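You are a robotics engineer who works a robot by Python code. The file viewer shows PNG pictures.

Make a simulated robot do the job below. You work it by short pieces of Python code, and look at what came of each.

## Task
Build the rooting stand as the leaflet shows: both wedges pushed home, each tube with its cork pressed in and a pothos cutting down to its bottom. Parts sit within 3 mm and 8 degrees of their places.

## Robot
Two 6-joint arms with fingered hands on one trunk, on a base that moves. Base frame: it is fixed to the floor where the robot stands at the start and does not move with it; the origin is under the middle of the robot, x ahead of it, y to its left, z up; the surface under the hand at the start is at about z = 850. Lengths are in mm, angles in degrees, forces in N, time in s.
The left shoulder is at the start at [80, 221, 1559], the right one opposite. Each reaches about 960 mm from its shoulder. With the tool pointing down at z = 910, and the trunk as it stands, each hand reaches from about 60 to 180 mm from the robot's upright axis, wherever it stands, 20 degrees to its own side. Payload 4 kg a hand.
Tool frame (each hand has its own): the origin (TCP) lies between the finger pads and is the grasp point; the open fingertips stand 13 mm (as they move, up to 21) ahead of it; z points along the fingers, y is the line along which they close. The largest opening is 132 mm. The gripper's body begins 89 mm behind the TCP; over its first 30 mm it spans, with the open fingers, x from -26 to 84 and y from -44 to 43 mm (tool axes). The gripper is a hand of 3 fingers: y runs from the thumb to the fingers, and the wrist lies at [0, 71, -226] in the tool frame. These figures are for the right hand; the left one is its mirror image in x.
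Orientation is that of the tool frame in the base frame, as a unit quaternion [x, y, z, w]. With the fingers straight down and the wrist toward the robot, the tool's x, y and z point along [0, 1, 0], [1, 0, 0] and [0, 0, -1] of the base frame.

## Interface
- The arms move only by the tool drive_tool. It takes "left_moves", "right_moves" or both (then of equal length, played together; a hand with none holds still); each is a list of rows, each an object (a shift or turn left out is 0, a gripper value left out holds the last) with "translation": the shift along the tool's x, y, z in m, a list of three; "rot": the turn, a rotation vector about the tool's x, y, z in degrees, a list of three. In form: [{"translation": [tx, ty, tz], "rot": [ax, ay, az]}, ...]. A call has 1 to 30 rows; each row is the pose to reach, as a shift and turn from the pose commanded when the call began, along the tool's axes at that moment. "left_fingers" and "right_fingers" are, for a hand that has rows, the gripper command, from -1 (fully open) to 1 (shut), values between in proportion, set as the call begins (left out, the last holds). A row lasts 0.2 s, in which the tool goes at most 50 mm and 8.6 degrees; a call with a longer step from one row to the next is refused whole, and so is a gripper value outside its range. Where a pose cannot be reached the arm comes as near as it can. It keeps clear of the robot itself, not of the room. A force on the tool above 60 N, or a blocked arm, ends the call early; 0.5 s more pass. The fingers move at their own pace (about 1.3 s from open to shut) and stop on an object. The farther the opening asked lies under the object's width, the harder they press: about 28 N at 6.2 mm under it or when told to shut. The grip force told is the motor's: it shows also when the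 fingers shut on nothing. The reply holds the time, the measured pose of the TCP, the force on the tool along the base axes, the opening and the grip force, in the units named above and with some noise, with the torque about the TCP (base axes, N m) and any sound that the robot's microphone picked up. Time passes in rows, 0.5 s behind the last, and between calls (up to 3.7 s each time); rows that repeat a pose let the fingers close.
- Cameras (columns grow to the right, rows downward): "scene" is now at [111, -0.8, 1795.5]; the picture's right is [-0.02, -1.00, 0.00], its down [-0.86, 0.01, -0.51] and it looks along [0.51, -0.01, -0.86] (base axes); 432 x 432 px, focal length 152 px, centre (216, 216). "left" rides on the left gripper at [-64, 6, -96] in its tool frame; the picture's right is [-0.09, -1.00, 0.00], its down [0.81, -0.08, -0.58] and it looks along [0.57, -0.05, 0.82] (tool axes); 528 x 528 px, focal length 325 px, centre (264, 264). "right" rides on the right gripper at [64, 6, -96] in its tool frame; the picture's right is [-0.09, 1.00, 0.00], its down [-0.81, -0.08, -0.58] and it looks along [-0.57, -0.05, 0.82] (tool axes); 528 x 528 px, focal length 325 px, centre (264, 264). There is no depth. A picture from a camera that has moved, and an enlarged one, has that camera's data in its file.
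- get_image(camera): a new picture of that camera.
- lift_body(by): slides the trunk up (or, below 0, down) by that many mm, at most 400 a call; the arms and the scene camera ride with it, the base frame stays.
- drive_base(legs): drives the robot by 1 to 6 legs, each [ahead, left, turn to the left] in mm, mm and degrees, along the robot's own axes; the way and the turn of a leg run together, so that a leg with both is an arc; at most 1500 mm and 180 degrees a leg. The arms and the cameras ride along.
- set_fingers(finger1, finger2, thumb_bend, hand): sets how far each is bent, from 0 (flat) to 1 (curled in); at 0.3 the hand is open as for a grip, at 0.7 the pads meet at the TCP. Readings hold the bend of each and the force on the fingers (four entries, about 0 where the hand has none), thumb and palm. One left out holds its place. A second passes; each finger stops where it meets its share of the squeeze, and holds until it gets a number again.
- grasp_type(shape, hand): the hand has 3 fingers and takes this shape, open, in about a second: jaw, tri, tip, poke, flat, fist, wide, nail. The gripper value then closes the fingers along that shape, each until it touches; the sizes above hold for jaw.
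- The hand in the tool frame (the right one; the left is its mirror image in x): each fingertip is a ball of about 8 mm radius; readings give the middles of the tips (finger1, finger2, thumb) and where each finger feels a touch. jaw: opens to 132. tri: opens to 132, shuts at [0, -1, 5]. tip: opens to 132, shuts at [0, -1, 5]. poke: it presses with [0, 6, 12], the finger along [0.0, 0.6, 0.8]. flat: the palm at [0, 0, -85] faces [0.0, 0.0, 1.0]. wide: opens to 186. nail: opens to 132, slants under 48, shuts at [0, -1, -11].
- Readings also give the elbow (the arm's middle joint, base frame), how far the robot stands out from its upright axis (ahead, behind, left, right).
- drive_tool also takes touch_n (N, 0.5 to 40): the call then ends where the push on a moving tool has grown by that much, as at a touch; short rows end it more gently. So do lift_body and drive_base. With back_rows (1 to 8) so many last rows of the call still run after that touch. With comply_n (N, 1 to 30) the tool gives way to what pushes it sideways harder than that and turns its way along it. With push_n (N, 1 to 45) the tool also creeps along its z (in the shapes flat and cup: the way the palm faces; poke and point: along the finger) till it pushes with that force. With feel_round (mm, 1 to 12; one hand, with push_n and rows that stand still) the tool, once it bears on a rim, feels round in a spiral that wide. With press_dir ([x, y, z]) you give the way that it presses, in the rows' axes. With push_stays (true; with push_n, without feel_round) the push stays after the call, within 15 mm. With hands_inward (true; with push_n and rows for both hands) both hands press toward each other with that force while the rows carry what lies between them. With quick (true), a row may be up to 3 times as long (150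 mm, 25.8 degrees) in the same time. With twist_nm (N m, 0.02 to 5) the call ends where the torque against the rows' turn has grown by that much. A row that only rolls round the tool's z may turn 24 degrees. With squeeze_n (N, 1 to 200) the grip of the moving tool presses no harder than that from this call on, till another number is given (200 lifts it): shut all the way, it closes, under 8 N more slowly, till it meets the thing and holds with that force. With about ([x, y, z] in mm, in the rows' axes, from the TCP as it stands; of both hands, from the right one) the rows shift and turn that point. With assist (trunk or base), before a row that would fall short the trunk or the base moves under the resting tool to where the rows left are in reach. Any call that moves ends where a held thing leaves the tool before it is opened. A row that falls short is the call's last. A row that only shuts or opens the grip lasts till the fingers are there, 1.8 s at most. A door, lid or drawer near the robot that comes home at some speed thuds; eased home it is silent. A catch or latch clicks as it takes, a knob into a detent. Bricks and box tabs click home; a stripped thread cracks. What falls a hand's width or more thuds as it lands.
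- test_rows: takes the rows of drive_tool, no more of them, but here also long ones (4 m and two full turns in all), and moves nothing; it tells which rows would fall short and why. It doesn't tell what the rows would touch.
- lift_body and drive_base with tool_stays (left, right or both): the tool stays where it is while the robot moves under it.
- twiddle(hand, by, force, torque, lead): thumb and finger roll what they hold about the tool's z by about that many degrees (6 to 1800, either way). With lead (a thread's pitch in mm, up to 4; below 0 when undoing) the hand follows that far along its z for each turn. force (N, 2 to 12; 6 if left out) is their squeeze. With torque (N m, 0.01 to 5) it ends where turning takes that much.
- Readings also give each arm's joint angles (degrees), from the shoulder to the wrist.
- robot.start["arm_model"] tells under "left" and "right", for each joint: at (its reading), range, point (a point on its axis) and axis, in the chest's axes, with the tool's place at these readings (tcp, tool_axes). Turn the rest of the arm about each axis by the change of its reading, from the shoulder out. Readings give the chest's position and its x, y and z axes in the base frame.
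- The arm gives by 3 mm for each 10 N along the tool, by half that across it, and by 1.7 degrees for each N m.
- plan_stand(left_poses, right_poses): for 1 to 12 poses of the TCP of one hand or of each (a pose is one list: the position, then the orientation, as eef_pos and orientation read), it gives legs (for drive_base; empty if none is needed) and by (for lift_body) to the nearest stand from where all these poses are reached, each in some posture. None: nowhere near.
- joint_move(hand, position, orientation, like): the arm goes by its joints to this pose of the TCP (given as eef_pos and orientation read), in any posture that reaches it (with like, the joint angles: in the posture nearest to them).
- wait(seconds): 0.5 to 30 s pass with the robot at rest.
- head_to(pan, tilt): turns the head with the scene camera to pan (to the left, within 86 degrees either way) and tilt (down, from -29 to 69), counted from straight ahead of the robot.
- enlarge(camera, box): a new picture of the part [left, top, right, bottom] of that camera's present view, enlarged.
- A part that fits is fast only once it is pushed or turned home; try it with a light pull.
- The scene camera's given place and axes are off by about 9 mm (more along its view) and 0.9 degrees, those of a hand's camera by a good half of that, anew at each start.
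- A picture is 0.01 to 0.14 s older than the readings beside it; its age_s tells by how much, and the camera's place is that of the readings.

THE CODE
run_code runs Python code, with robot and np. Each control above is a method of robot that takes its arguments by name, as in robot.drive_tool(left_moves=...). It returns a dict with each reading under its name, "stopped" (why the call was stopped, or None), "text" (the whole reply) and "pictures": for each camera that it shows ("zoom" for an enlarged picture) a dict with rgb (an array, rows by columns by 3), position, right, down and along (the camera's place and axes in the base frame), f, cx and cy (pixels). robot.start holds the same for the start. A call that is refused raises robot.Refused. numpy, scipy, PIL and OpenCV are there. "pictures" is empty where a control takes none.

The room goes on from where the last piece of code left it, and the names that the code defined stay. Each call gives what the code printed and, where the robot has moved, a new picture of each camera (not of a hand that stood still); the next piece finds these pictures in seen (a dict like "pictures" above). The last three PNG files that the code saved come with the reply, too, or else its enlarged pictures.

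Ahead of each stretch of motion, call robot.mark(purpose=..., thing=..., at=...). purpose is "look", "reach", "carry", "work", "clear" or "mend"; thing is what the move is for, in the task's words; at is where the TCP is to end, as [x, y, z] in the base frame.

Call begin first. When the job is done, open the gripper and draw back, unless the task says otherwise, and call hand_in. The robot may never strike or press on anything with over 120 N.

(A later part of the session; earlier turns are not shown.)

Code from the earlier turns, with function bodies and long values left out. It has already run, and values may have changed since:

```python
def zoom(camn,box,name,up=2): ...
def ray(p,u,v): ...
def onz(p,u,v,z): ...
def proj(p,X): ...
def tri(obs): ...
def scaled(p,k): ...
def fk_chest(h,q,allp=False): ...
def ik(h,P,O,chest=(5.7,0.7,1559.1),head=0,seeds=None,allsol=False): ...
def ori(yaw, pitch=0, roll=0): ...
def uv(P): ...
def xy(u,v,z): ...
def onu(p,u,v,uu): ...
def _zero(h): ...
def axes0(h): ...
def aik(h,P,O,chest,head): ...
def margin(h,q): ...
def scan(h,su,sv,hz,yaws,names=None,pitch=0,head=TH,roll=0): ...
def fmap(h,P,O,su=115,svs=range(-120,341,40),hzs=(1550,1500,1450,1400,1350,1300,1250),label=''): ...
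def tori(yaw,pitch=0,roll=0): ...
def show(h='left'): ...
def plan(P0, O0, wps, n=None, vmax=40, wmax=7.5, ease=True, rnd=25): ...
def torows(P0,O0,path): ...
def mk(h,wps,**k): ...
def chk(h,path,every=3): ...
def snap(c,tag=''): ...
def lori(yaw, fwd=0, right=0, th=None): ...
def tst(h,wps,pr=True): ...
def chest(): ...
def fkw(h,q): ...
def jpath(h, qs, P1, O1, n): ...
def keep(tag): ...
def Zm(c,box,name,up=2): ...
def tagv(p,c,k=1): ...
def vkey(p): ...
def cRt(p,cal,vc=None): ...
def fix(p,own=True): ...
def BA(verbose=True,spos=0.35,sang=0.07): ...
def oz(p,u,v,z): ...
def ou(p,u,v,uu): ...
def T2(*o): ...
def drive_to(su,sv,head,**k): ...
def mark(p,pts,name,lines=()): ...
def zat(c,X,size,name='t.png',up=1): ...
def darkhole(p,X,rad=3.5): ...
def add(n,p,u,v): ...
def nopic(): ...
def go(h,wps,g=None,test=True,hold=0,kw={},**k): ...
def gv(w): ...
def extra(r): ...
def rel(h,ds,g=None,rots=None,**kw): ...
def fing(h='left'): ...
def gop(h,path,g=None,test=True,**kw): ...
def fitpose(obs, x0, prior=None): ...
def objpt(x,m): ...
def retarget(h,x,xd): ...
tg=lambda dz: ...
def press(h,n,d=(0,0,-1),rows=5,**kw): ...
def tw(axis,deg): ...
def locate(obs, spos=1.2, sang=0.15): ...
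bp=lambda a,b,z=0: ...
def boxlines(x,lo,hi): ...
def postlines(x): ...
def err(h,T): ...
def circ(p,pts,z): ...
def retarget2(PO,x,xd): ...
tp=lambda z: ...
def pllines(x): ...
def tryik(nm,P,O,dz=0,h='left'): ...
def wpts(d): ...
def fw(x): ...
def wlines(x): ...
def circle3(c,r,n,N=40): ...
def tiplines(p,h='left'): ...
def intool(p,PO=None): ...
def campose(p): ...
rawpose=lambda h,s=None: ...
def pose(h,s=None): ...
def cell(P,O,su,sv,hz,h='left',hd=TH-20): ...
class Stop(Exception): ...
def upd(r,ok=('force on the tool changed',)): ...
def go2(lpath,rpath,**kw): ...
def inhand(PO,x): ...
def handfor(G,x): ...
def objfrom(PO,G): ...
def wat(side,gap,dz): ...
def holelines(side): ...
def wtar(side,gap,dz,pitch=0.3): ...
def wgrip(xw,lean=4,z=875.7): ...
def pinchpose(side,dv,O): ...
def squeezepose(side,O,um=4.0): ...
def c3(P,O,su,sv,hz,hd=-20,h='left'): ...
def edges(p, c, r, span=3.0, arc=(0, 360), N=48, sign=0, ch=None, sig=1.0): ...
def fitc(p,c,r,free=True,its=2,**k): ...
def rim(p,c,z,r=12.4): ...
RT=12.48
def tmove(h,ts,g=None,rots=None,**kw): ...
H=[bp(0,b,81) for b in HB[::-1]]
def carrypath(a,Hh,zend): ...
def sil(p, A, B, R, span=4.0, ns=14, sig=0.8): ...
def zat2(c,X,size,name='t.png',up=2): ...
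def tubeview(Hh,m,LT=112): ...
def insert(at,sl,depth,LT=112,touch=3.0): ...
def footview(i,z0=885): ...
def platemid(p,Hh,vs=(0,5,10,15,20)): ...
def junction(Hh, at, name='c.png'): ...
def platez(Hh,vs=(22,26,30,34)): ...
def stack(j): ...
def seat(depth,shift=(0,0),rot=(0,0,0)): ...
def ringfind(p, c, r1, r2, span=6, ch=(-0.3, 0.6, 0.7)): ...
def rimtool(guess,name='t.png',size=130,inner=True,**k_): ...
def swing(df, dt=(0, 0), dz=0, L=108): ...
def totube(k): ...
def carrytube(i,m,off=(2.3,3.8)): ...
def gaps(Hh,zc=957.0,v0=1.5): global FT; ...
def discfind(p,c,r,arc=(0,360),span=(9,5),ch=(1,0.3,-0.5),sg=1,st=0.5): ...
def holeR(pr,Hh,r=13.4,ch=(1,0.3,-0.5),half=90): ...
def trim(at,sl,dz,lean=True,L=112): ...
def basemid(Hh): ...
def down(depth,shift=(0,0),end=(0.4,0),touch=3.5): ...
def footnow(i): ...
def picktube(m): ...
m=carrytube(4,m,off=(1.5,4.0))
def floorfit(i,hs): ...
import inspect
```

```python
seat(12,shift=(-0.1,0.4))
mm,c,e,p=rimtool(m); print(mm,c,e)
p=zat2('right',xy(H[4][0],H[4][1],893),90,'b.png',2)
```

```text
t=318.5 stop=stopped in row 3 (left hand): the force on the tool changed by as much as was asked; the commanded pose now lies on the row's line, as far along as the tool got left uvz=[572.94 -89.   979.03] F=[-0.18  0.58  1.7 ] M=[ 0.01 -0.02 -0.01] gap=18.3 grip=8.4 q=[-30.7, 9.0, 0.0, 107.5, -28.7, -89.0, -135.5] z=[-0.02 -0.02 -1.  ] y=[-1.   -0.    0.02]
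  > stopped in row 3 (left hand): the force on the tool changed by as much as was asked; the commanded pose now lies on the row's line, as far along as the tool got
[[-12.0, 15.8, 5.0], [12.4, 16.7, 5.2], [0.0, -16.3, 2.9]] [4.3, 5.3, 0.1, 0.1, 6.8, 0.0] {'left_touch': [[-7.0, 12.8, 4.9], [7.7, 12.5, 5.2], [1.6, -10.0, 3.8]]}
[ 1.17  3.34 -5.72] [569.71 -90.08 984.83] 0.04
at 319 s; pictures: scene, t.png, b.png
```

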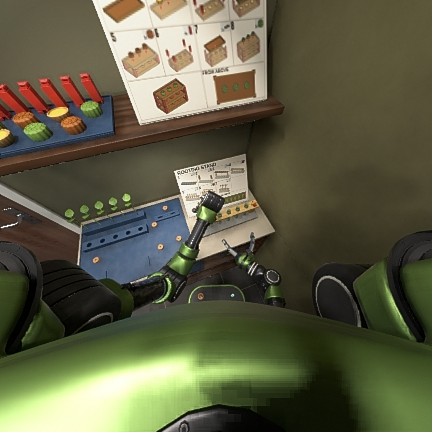

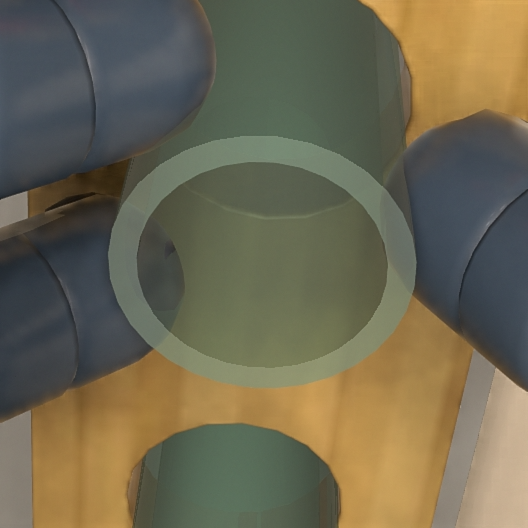

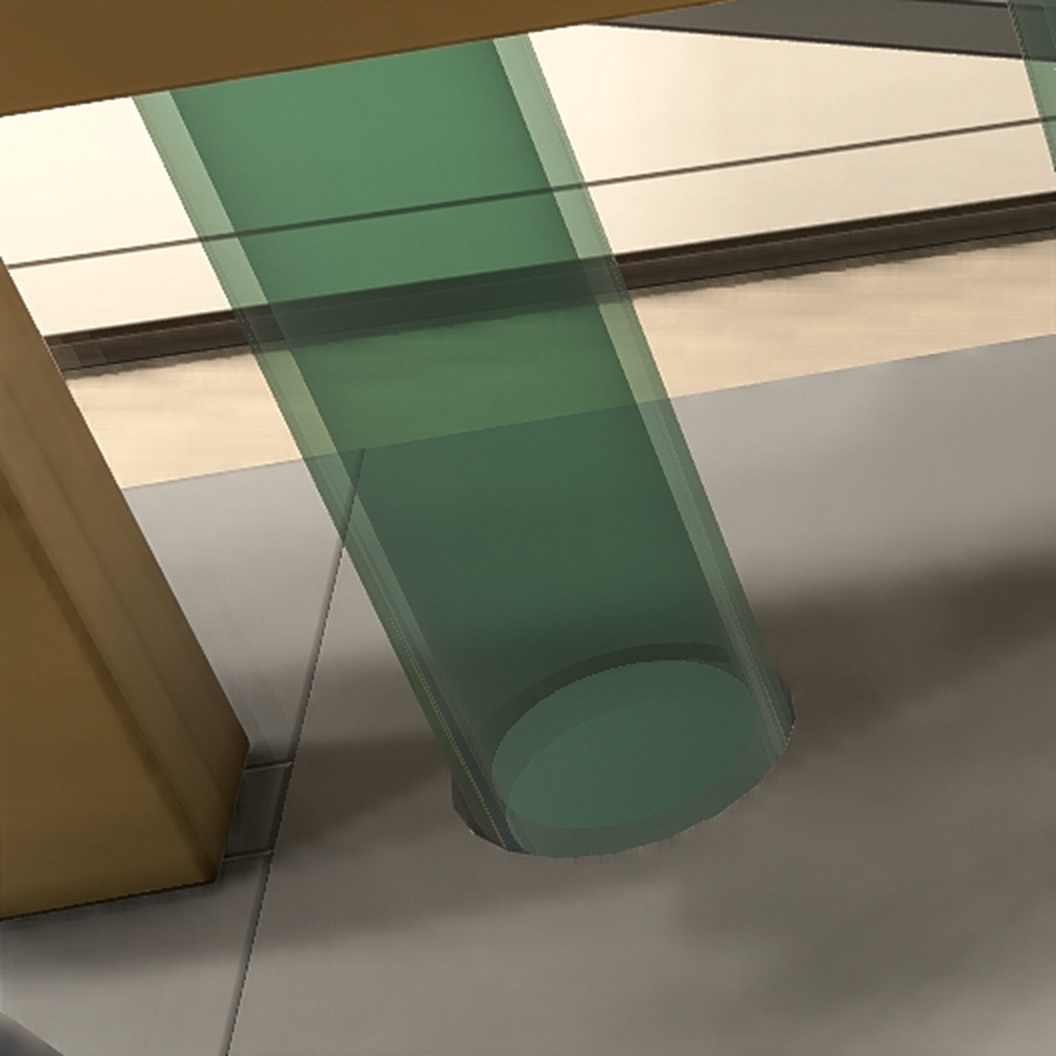

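```python
nopic_=footnow(4); floorfit(4,(-1.4,-0.6,0.2))
```

```text
base mid [0.64 0.62 0.63 0.65 0.7 ] [100.9 100.7 100.9 100.9 100.8]
foot off -0.58 -0.44 edge over rim 0.9 lat at plate 0.18 rim u off base -1.1 held [ 1.17  3.34 -5.73] fit 0.07
h -1.4 floor off the base hole [2.49 0.57] 0.07 0.22
h -0.6 floor off the base hole [1.32 0.21] 0.07 0.18
h 0.2 floor off the base hole [ 0.18 -0.15] 0.07 0.14
at 319 s; pictures: a.png, b.png, c.png
```

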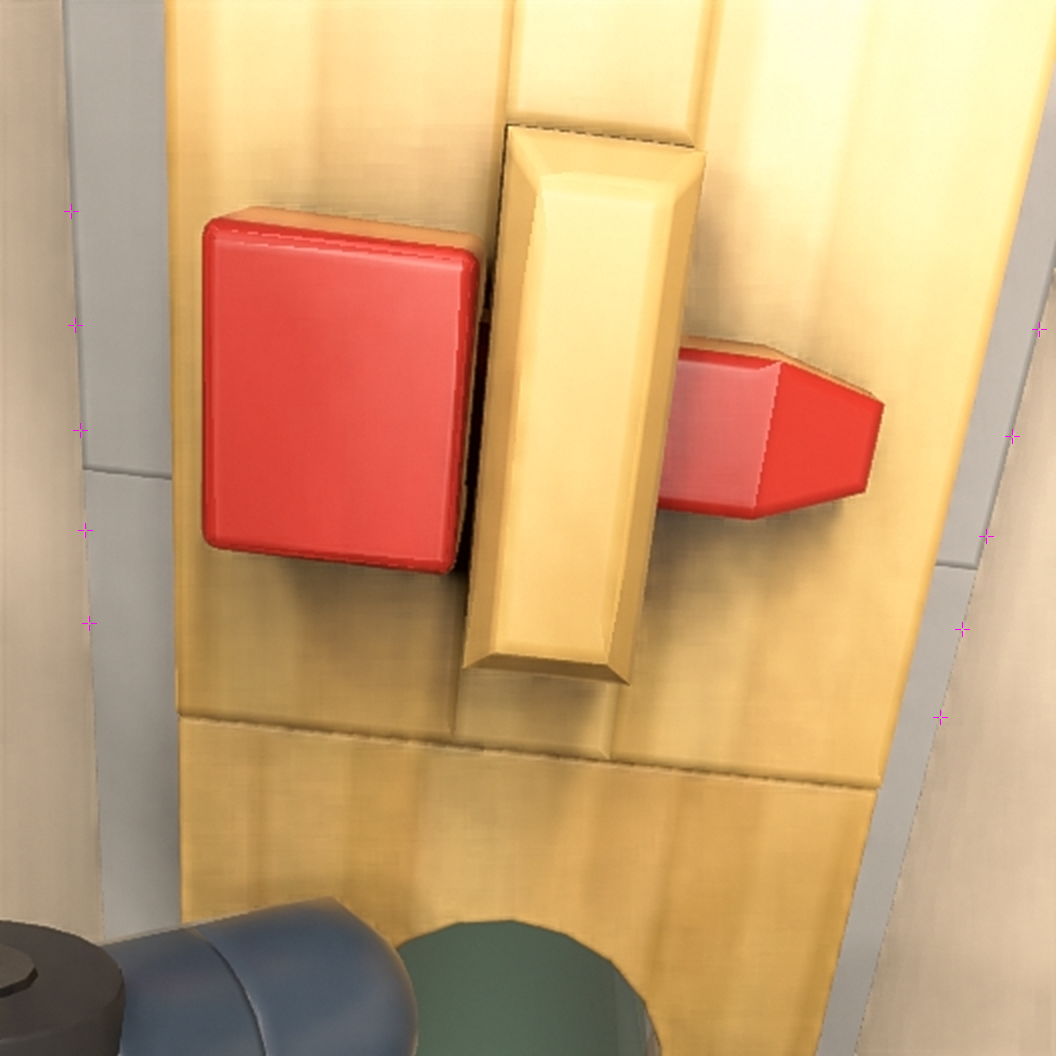

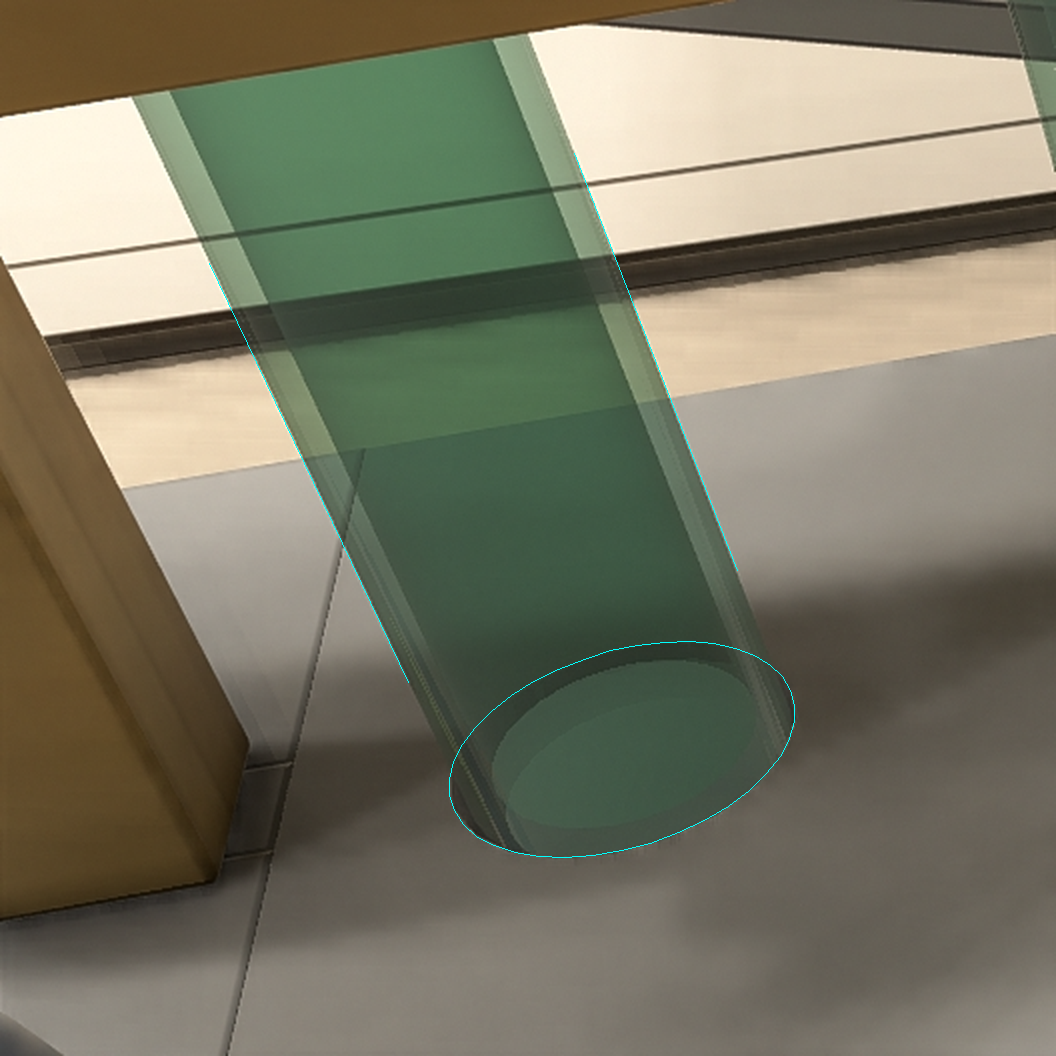

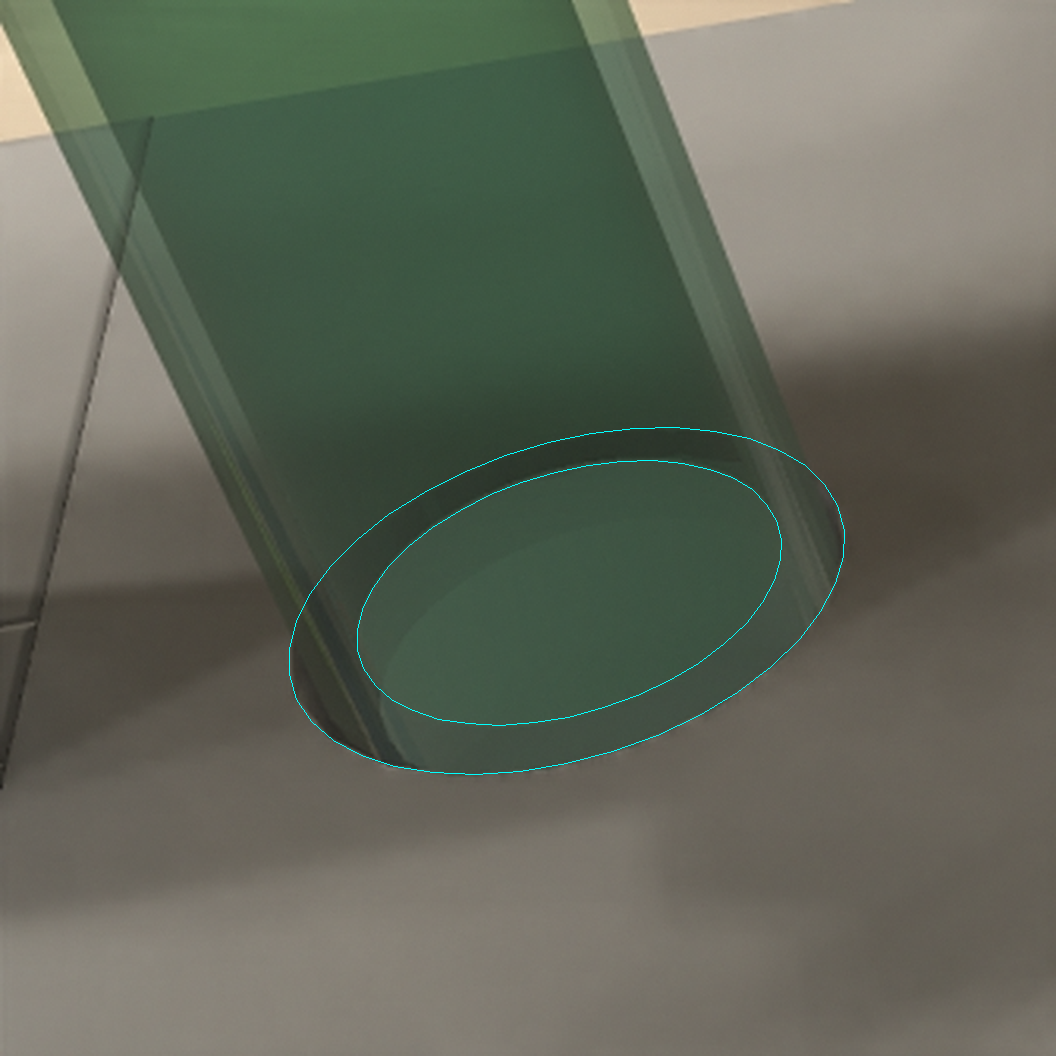

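```python
swing((-1.5,-0.1),(0,0),1.2)
nopic_=footnow(4); floorfit(4,(0.2,1.0,1.8))
```

```text
t=319.3 stop=None left uvz=[572.66 -88.59 979.02] F=[ 0.67 -0.52 -0.4 ] M=[-0.01 -0.02  0.04] gap=17.7 grip=5.2 q=[-30.2, 9.3, 0.0, 107.5, -27.8, -89.5, -135.9] z=[-0.03 -0.02 -1.  ] y=[-1.   -0.    0.03]
base mid [-0.33 -0.34 -0.34 -0.31 -0.29] [100.2 100.2 100.1 100.2 100.1]
foot off -1.58 -1.24 edge over rim 0.8 lat at plate 0.36 rim u off base -0.3 held [ 0.82  3.31 -5.64] fit 0.06
h 0.2 floor off the base hole [ 1.12 -0.56] 0.07 0.11
h 1.0 floor off the base hole [-0.02 -0.92] 0.07 0.09
h 1.8 floor off the base hole [-1.16 -1.28] 0.07 0.08
at 319 s; pictures: scene, a.png, b.png, c.png
```

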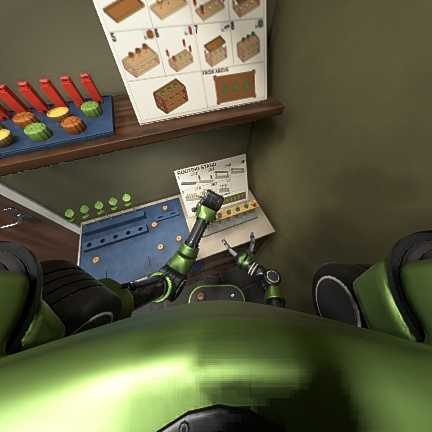

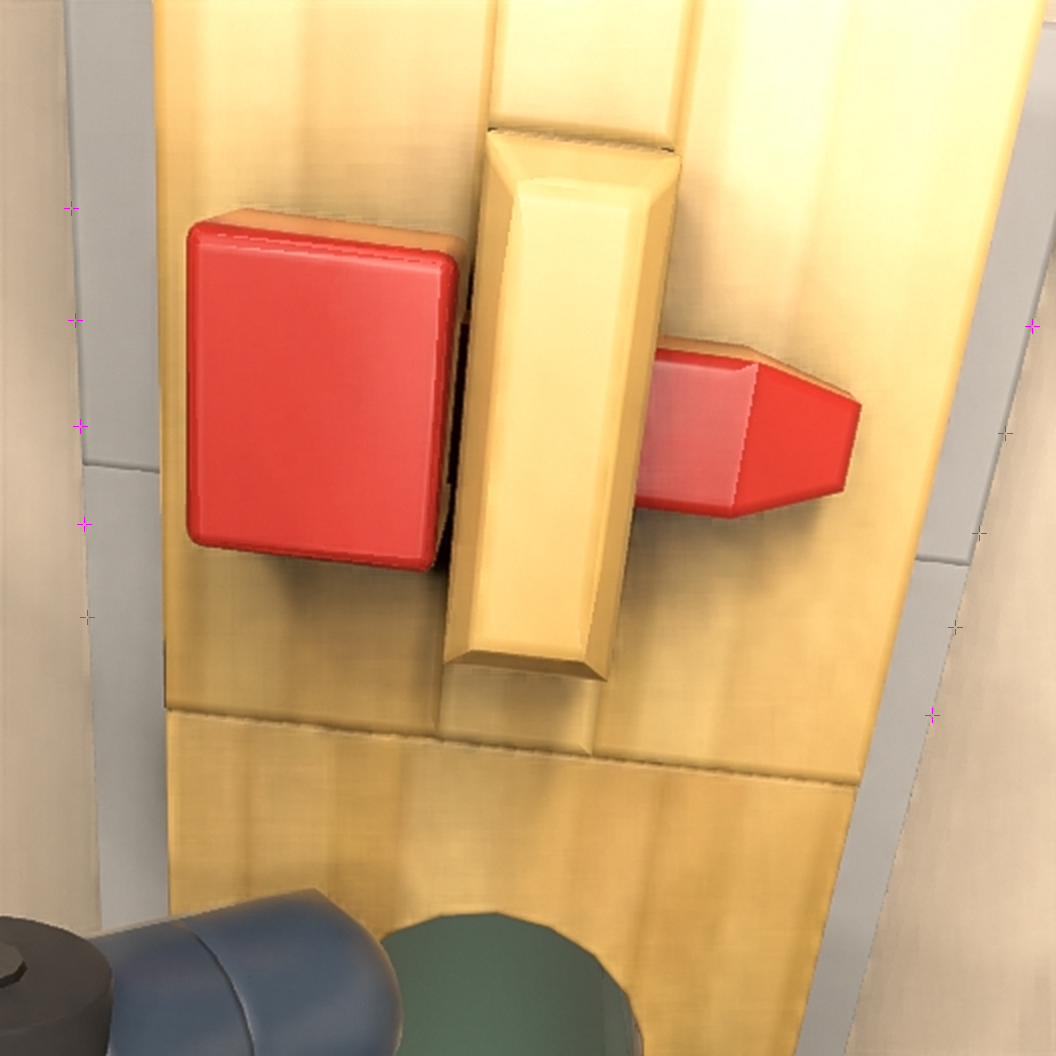

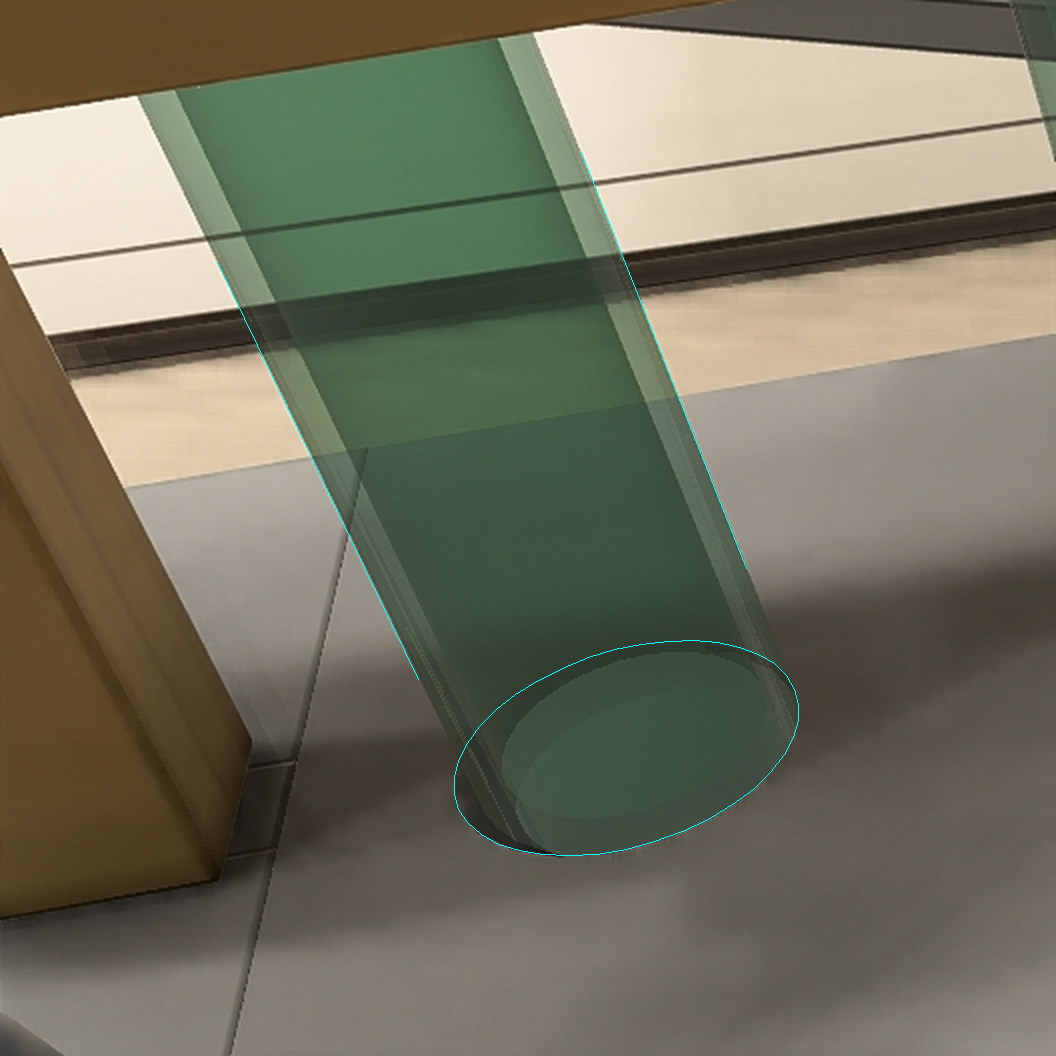

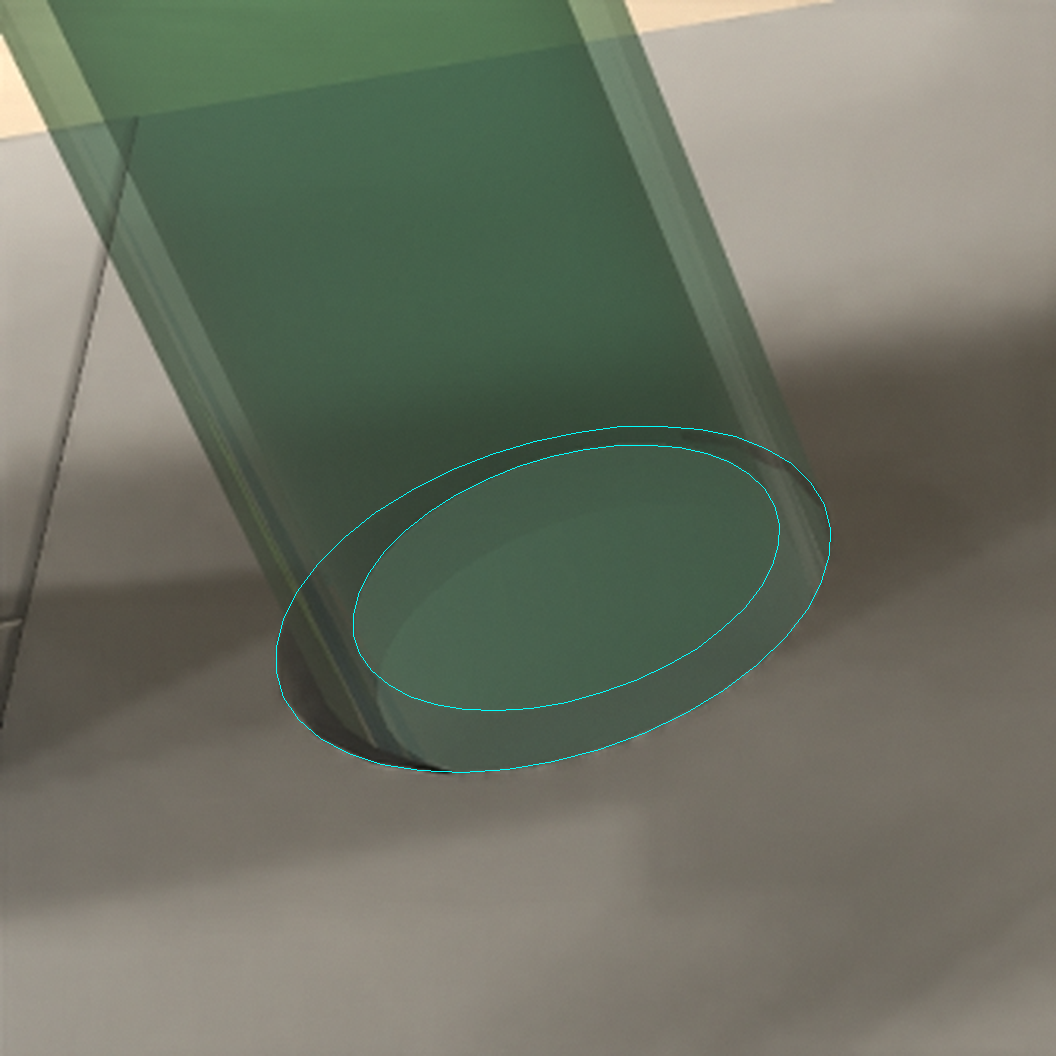

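```python
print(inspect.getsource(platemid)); 
mm,c,e,p=rimtool(m); print(mm,c,e)
p=zat2('left',xy(*H[4]),170,'t.png',2)
for vs in [(-40,-36,-32,-28),(22,26,30)]:
    try:
        print(platemid(p,H[4],vs))
    except Exception as ex: print(ex)
print(H[4],stack(3))
p=zat2('left',xy(*H[4]),120,'a.png',2)
```

```text
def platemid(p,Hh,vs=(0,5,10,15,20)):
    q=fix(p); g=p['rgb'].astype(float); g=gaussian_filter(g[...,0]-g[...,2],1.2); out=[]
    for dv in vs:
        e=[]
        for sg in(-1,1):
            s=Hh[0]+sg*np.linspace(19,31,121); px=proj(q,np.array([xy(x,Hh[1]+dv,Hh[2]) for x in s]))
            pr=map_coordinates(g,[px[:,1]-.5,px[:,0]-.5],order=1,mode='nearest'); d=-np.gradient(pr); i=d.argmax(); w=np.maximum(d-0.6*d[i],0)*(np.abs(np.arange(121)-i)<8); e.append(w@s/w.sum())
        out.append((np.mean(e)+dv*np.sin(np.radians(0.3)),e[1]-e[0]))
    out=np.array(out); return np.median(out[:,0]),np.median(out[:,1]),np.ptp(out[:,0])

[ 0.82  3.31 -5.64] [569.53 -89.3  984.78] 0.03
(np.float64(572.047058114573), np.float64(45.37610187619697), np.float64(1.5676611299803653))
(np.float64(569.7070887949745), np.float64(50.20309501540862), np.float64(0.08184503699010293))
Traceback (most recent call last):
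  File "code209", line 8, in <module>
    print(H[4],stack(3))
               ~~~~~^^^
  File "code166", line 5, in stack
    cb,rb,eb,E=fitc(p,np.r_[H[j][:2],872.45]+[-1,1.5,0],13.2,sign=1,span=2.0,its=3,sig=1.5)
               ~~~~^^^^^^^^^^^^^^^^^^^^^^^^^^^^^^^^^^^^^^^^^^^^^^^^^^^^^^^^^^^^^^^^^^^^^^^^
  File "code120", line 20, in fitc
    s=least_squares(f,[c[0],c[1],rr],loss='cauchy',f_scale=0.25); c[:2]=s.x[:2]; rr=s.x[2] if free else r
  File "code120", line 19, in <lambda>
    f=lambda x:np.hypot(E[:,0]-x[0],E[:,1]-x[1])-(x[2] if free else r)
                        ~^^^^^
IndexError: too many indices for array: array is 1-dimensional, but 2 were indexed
at 319 s; pictures: t.png
```

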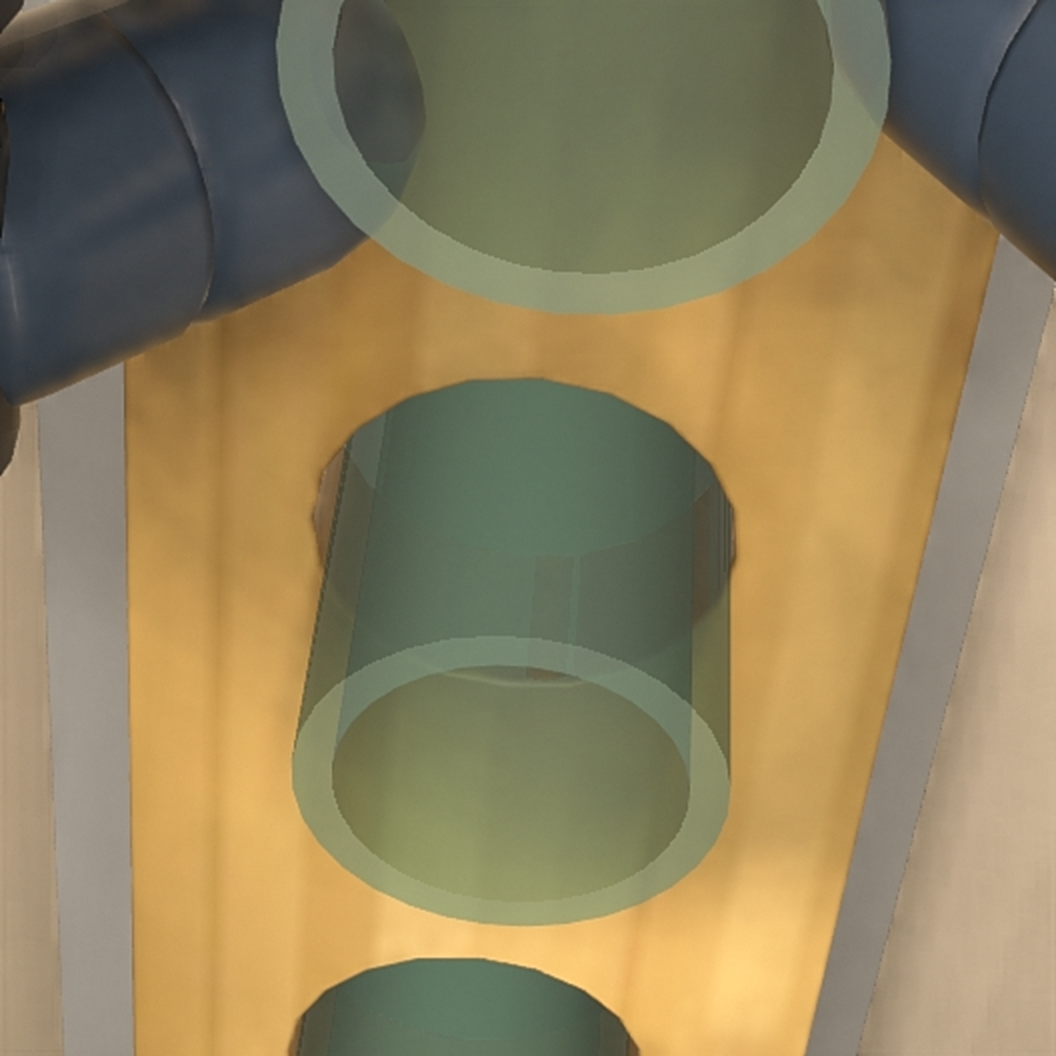

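```python
p=zat2('left',xy(*H[4]),120,'a.png',2)
for A,B in [(948,975),(954,975)]:
    n,o0,o1,k,L=sil(p,np.r_[H[4][:2],A],np.r_[H[4][:2],B],RT,span=3,sig=1.2,ns=20); print(n,o0,o1,k)
mark(p,[],'a.png',L)
```

```text
[ 1.    0.04 -0.  ] 0.5000000000000031 -0.9999999999999982 0.9888888888888889
[ 1.    0.04 -0.  ] -0.2999999999999976 -0.699999999999998 1.0044444444444445
at 319 s; pictures: a.png
```

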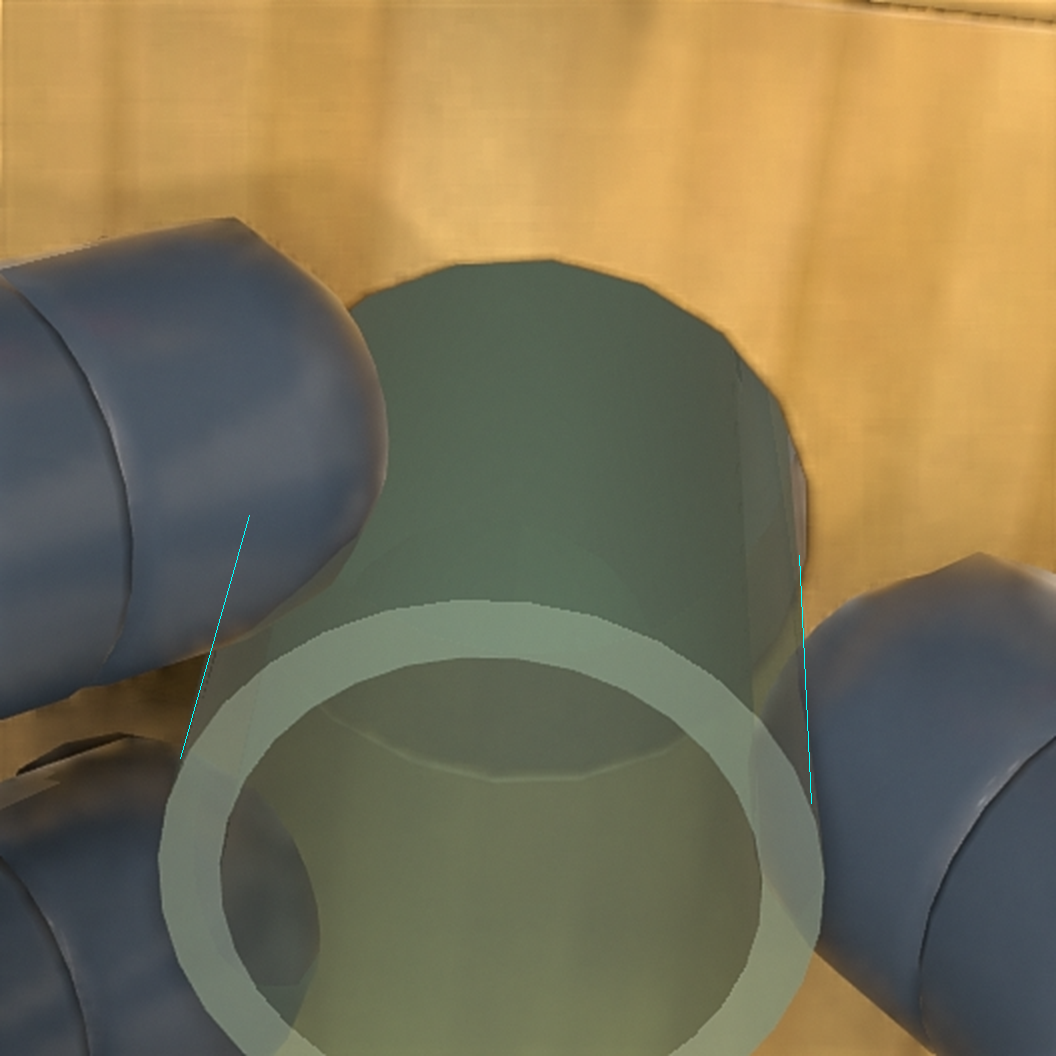

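```python
swing((-1.3,0.3),(0.1,0),-0.2)
nopic_=footnow(4); floorfit(4,(-0.6,0.2,1.0))
p=zat2('left',xy(*H[4]),120,'a.png',2)
```

```text
t=320.2 stop=None left uvz=[573.53 -88.48 978.76] F=[ 0.26 -0.47 -0.6 ] M=[-0.02 -0.01  0.03] gap=18.0 grip=9.6 q=[-30.0, 9.9, 0.0, 106.9, -27.2, -90.5, -136.4] z=[-0.05 -0.01 -1.  ] y=[-1.   -0.    0.05]
base mid [1.28 1.24 1.23 1.22 1.19] [100.   99.9  99.9  99.9  99.9]
foot off -4.11 -0.56 edge over rim 0.3 lat at plate 0.7 rim u off base -0.93 held [ 1.3   3.35 -5.29] fit 0.08
h -0.6 floor off the base hole [1.9  1.41] 0.06 0.14
h 0.2 floor off the base hole [0.77 1.04] 0.06 0.09
h 1.0 floor off the base hole [-0.37  0.68] 0.06 0.05
at 320 s; pictures: scene, b.png, c.png, a.png
```

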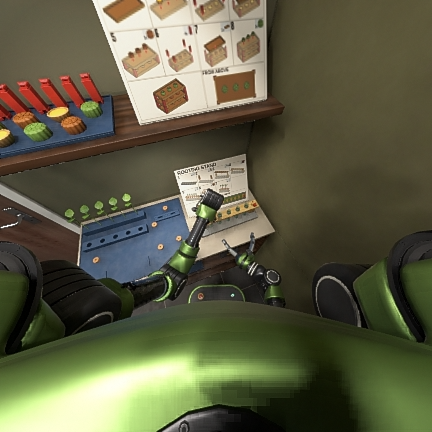

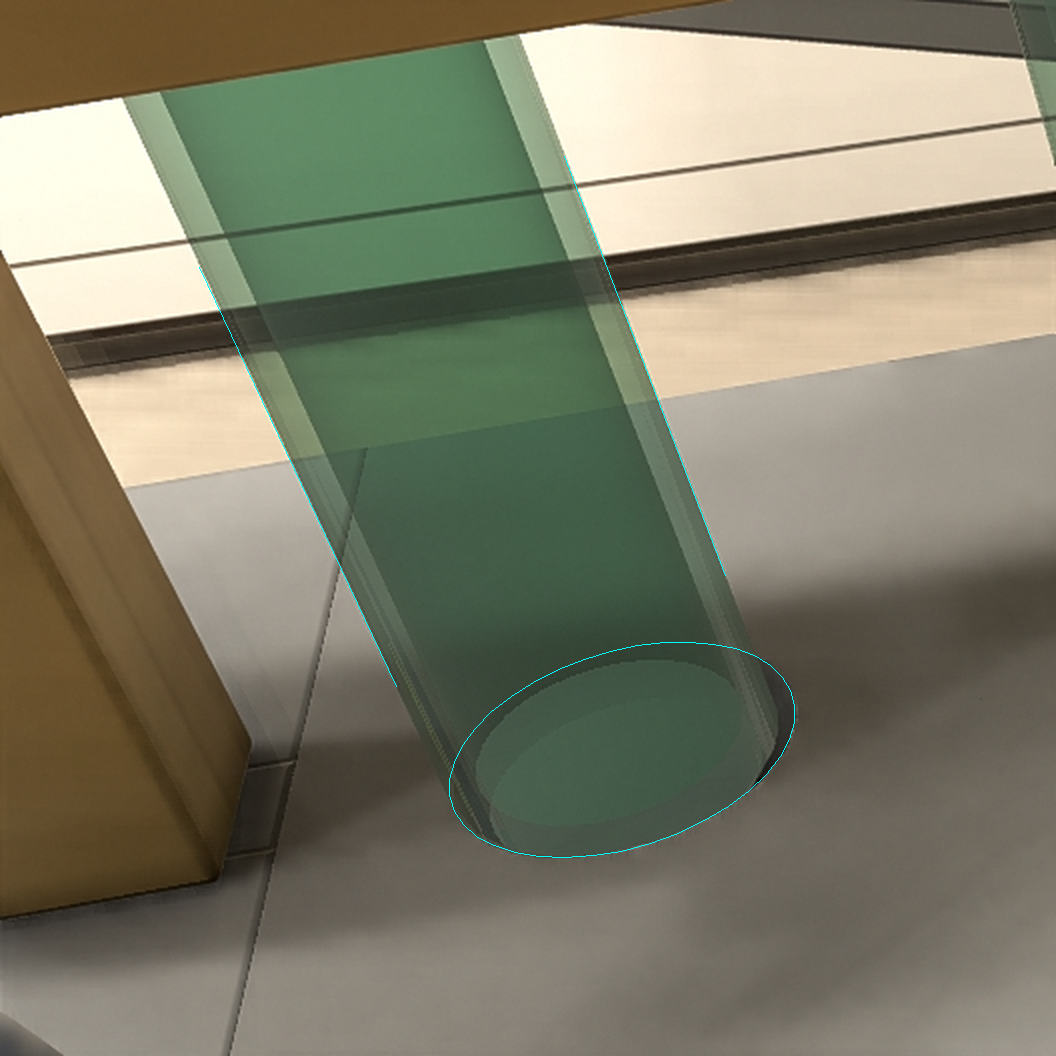

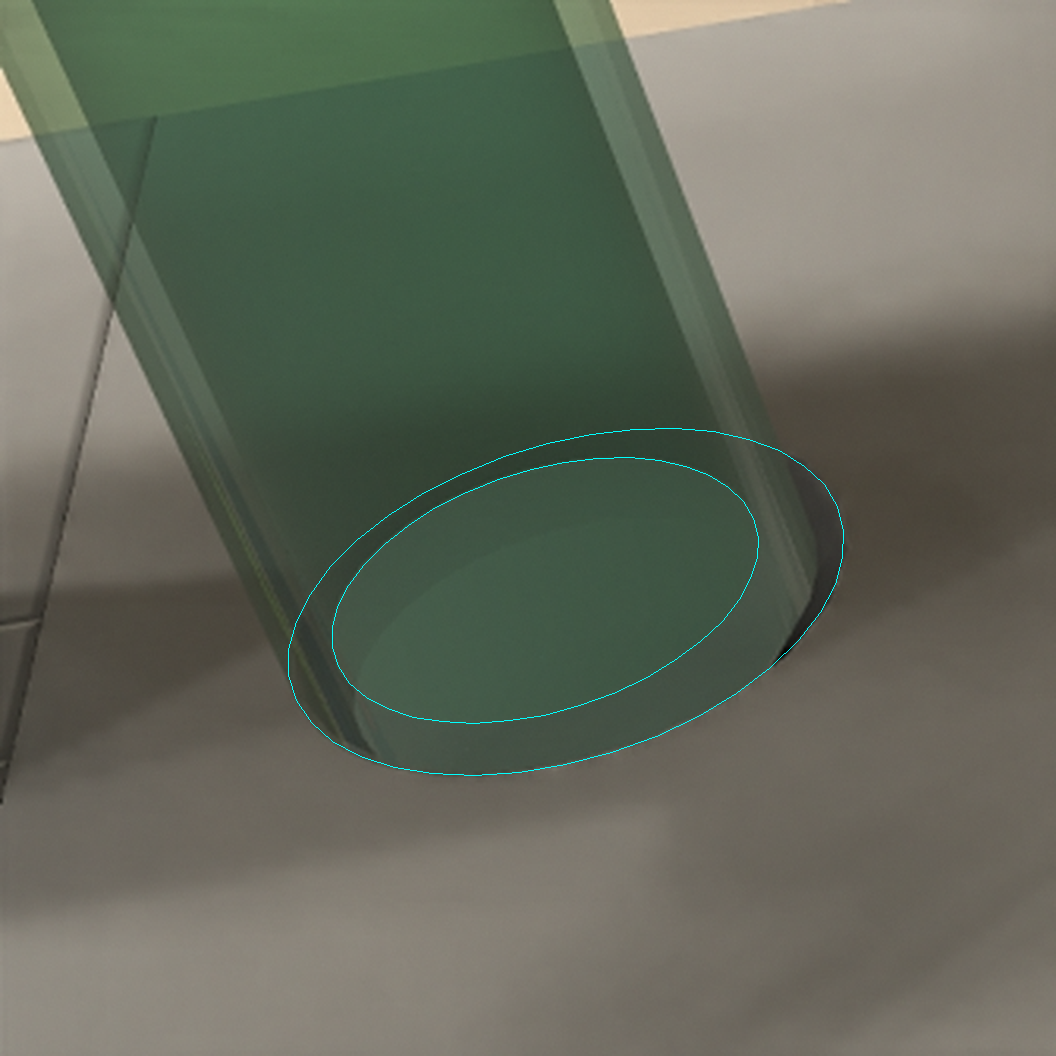

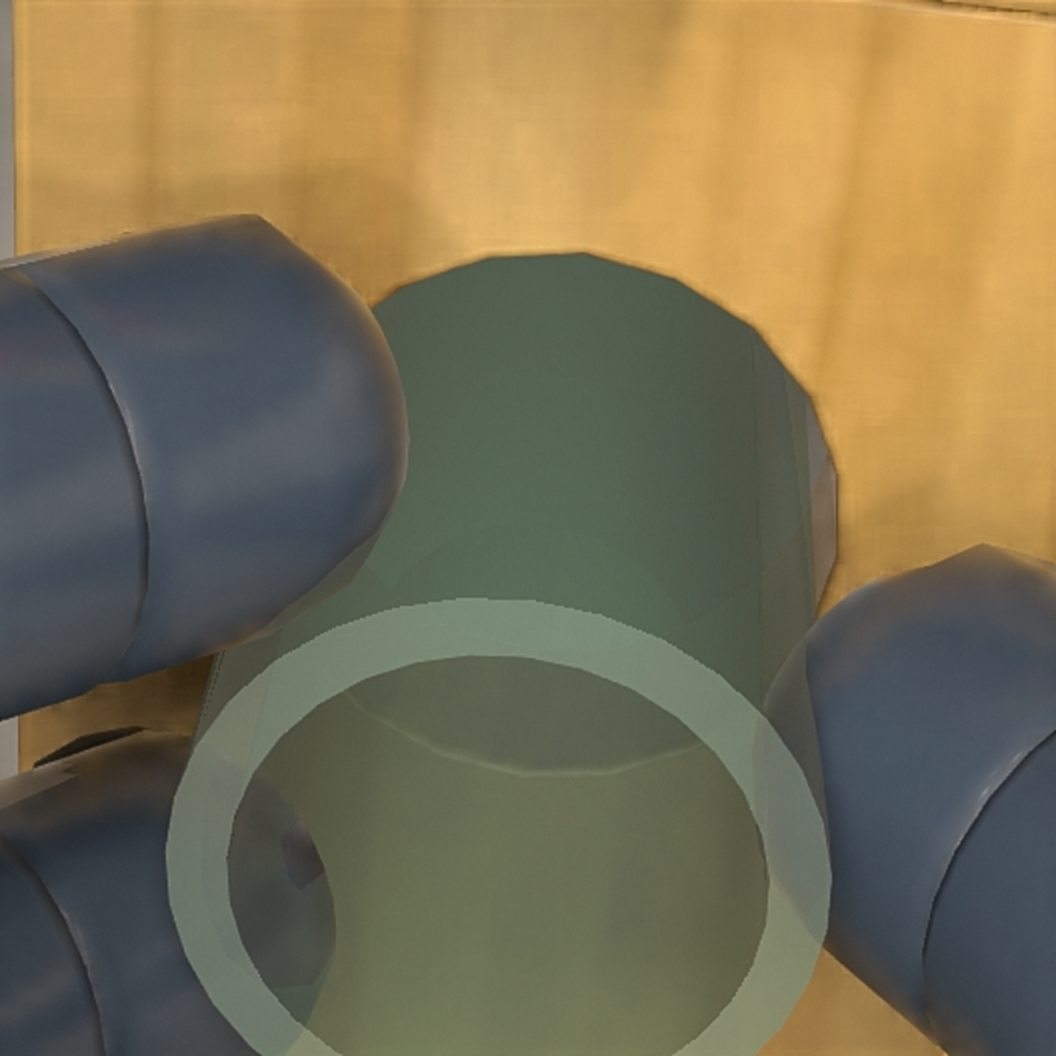

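```python
rel('left',[(-0.3,-0.7,-0.6)])
nopic_=footnow(4); floorfit(4,(-1.4,-0.6,0.2))
p=zat2('left',xy(*H[4]),120,'a.png',2)
```

```text
t=321.0 stop=None left uvz=[571.25 -89.02 978.94] F=[ 0.24 -0.27 -0.6 ] M=[ 0.   -0.02 -0.04] gap=18.0 grip=6.4 q=[-30.0, 9.9, 0.0, 106.8, -27.2, -90.4, -136.3] z=[-0.05 -0.01 -1.  ] y=[-1.   -0.    0.05]
base mid [-0.85 -0.77 -0.82 -0.79 -0.74] [100.4 100.3 100.3 100.2 100.3]
foot off -4.33 -0.58 edge over rim 0.3 lat at plate 0.32 rim u off base -1.16 held [ 1.29  3.3  -5.13] fit 0.07
h -1.4 floor off the base hole [1.89 1.37] 0.05 0.16
h -0.6 floor off the base hole [0.75 1.01] 0.05 0.11
h 0.2 floor off the base hole [-0.38  0.65] 0.05 0.06
at 321 s; pictures: scene, b.png, c.png, a.png
```

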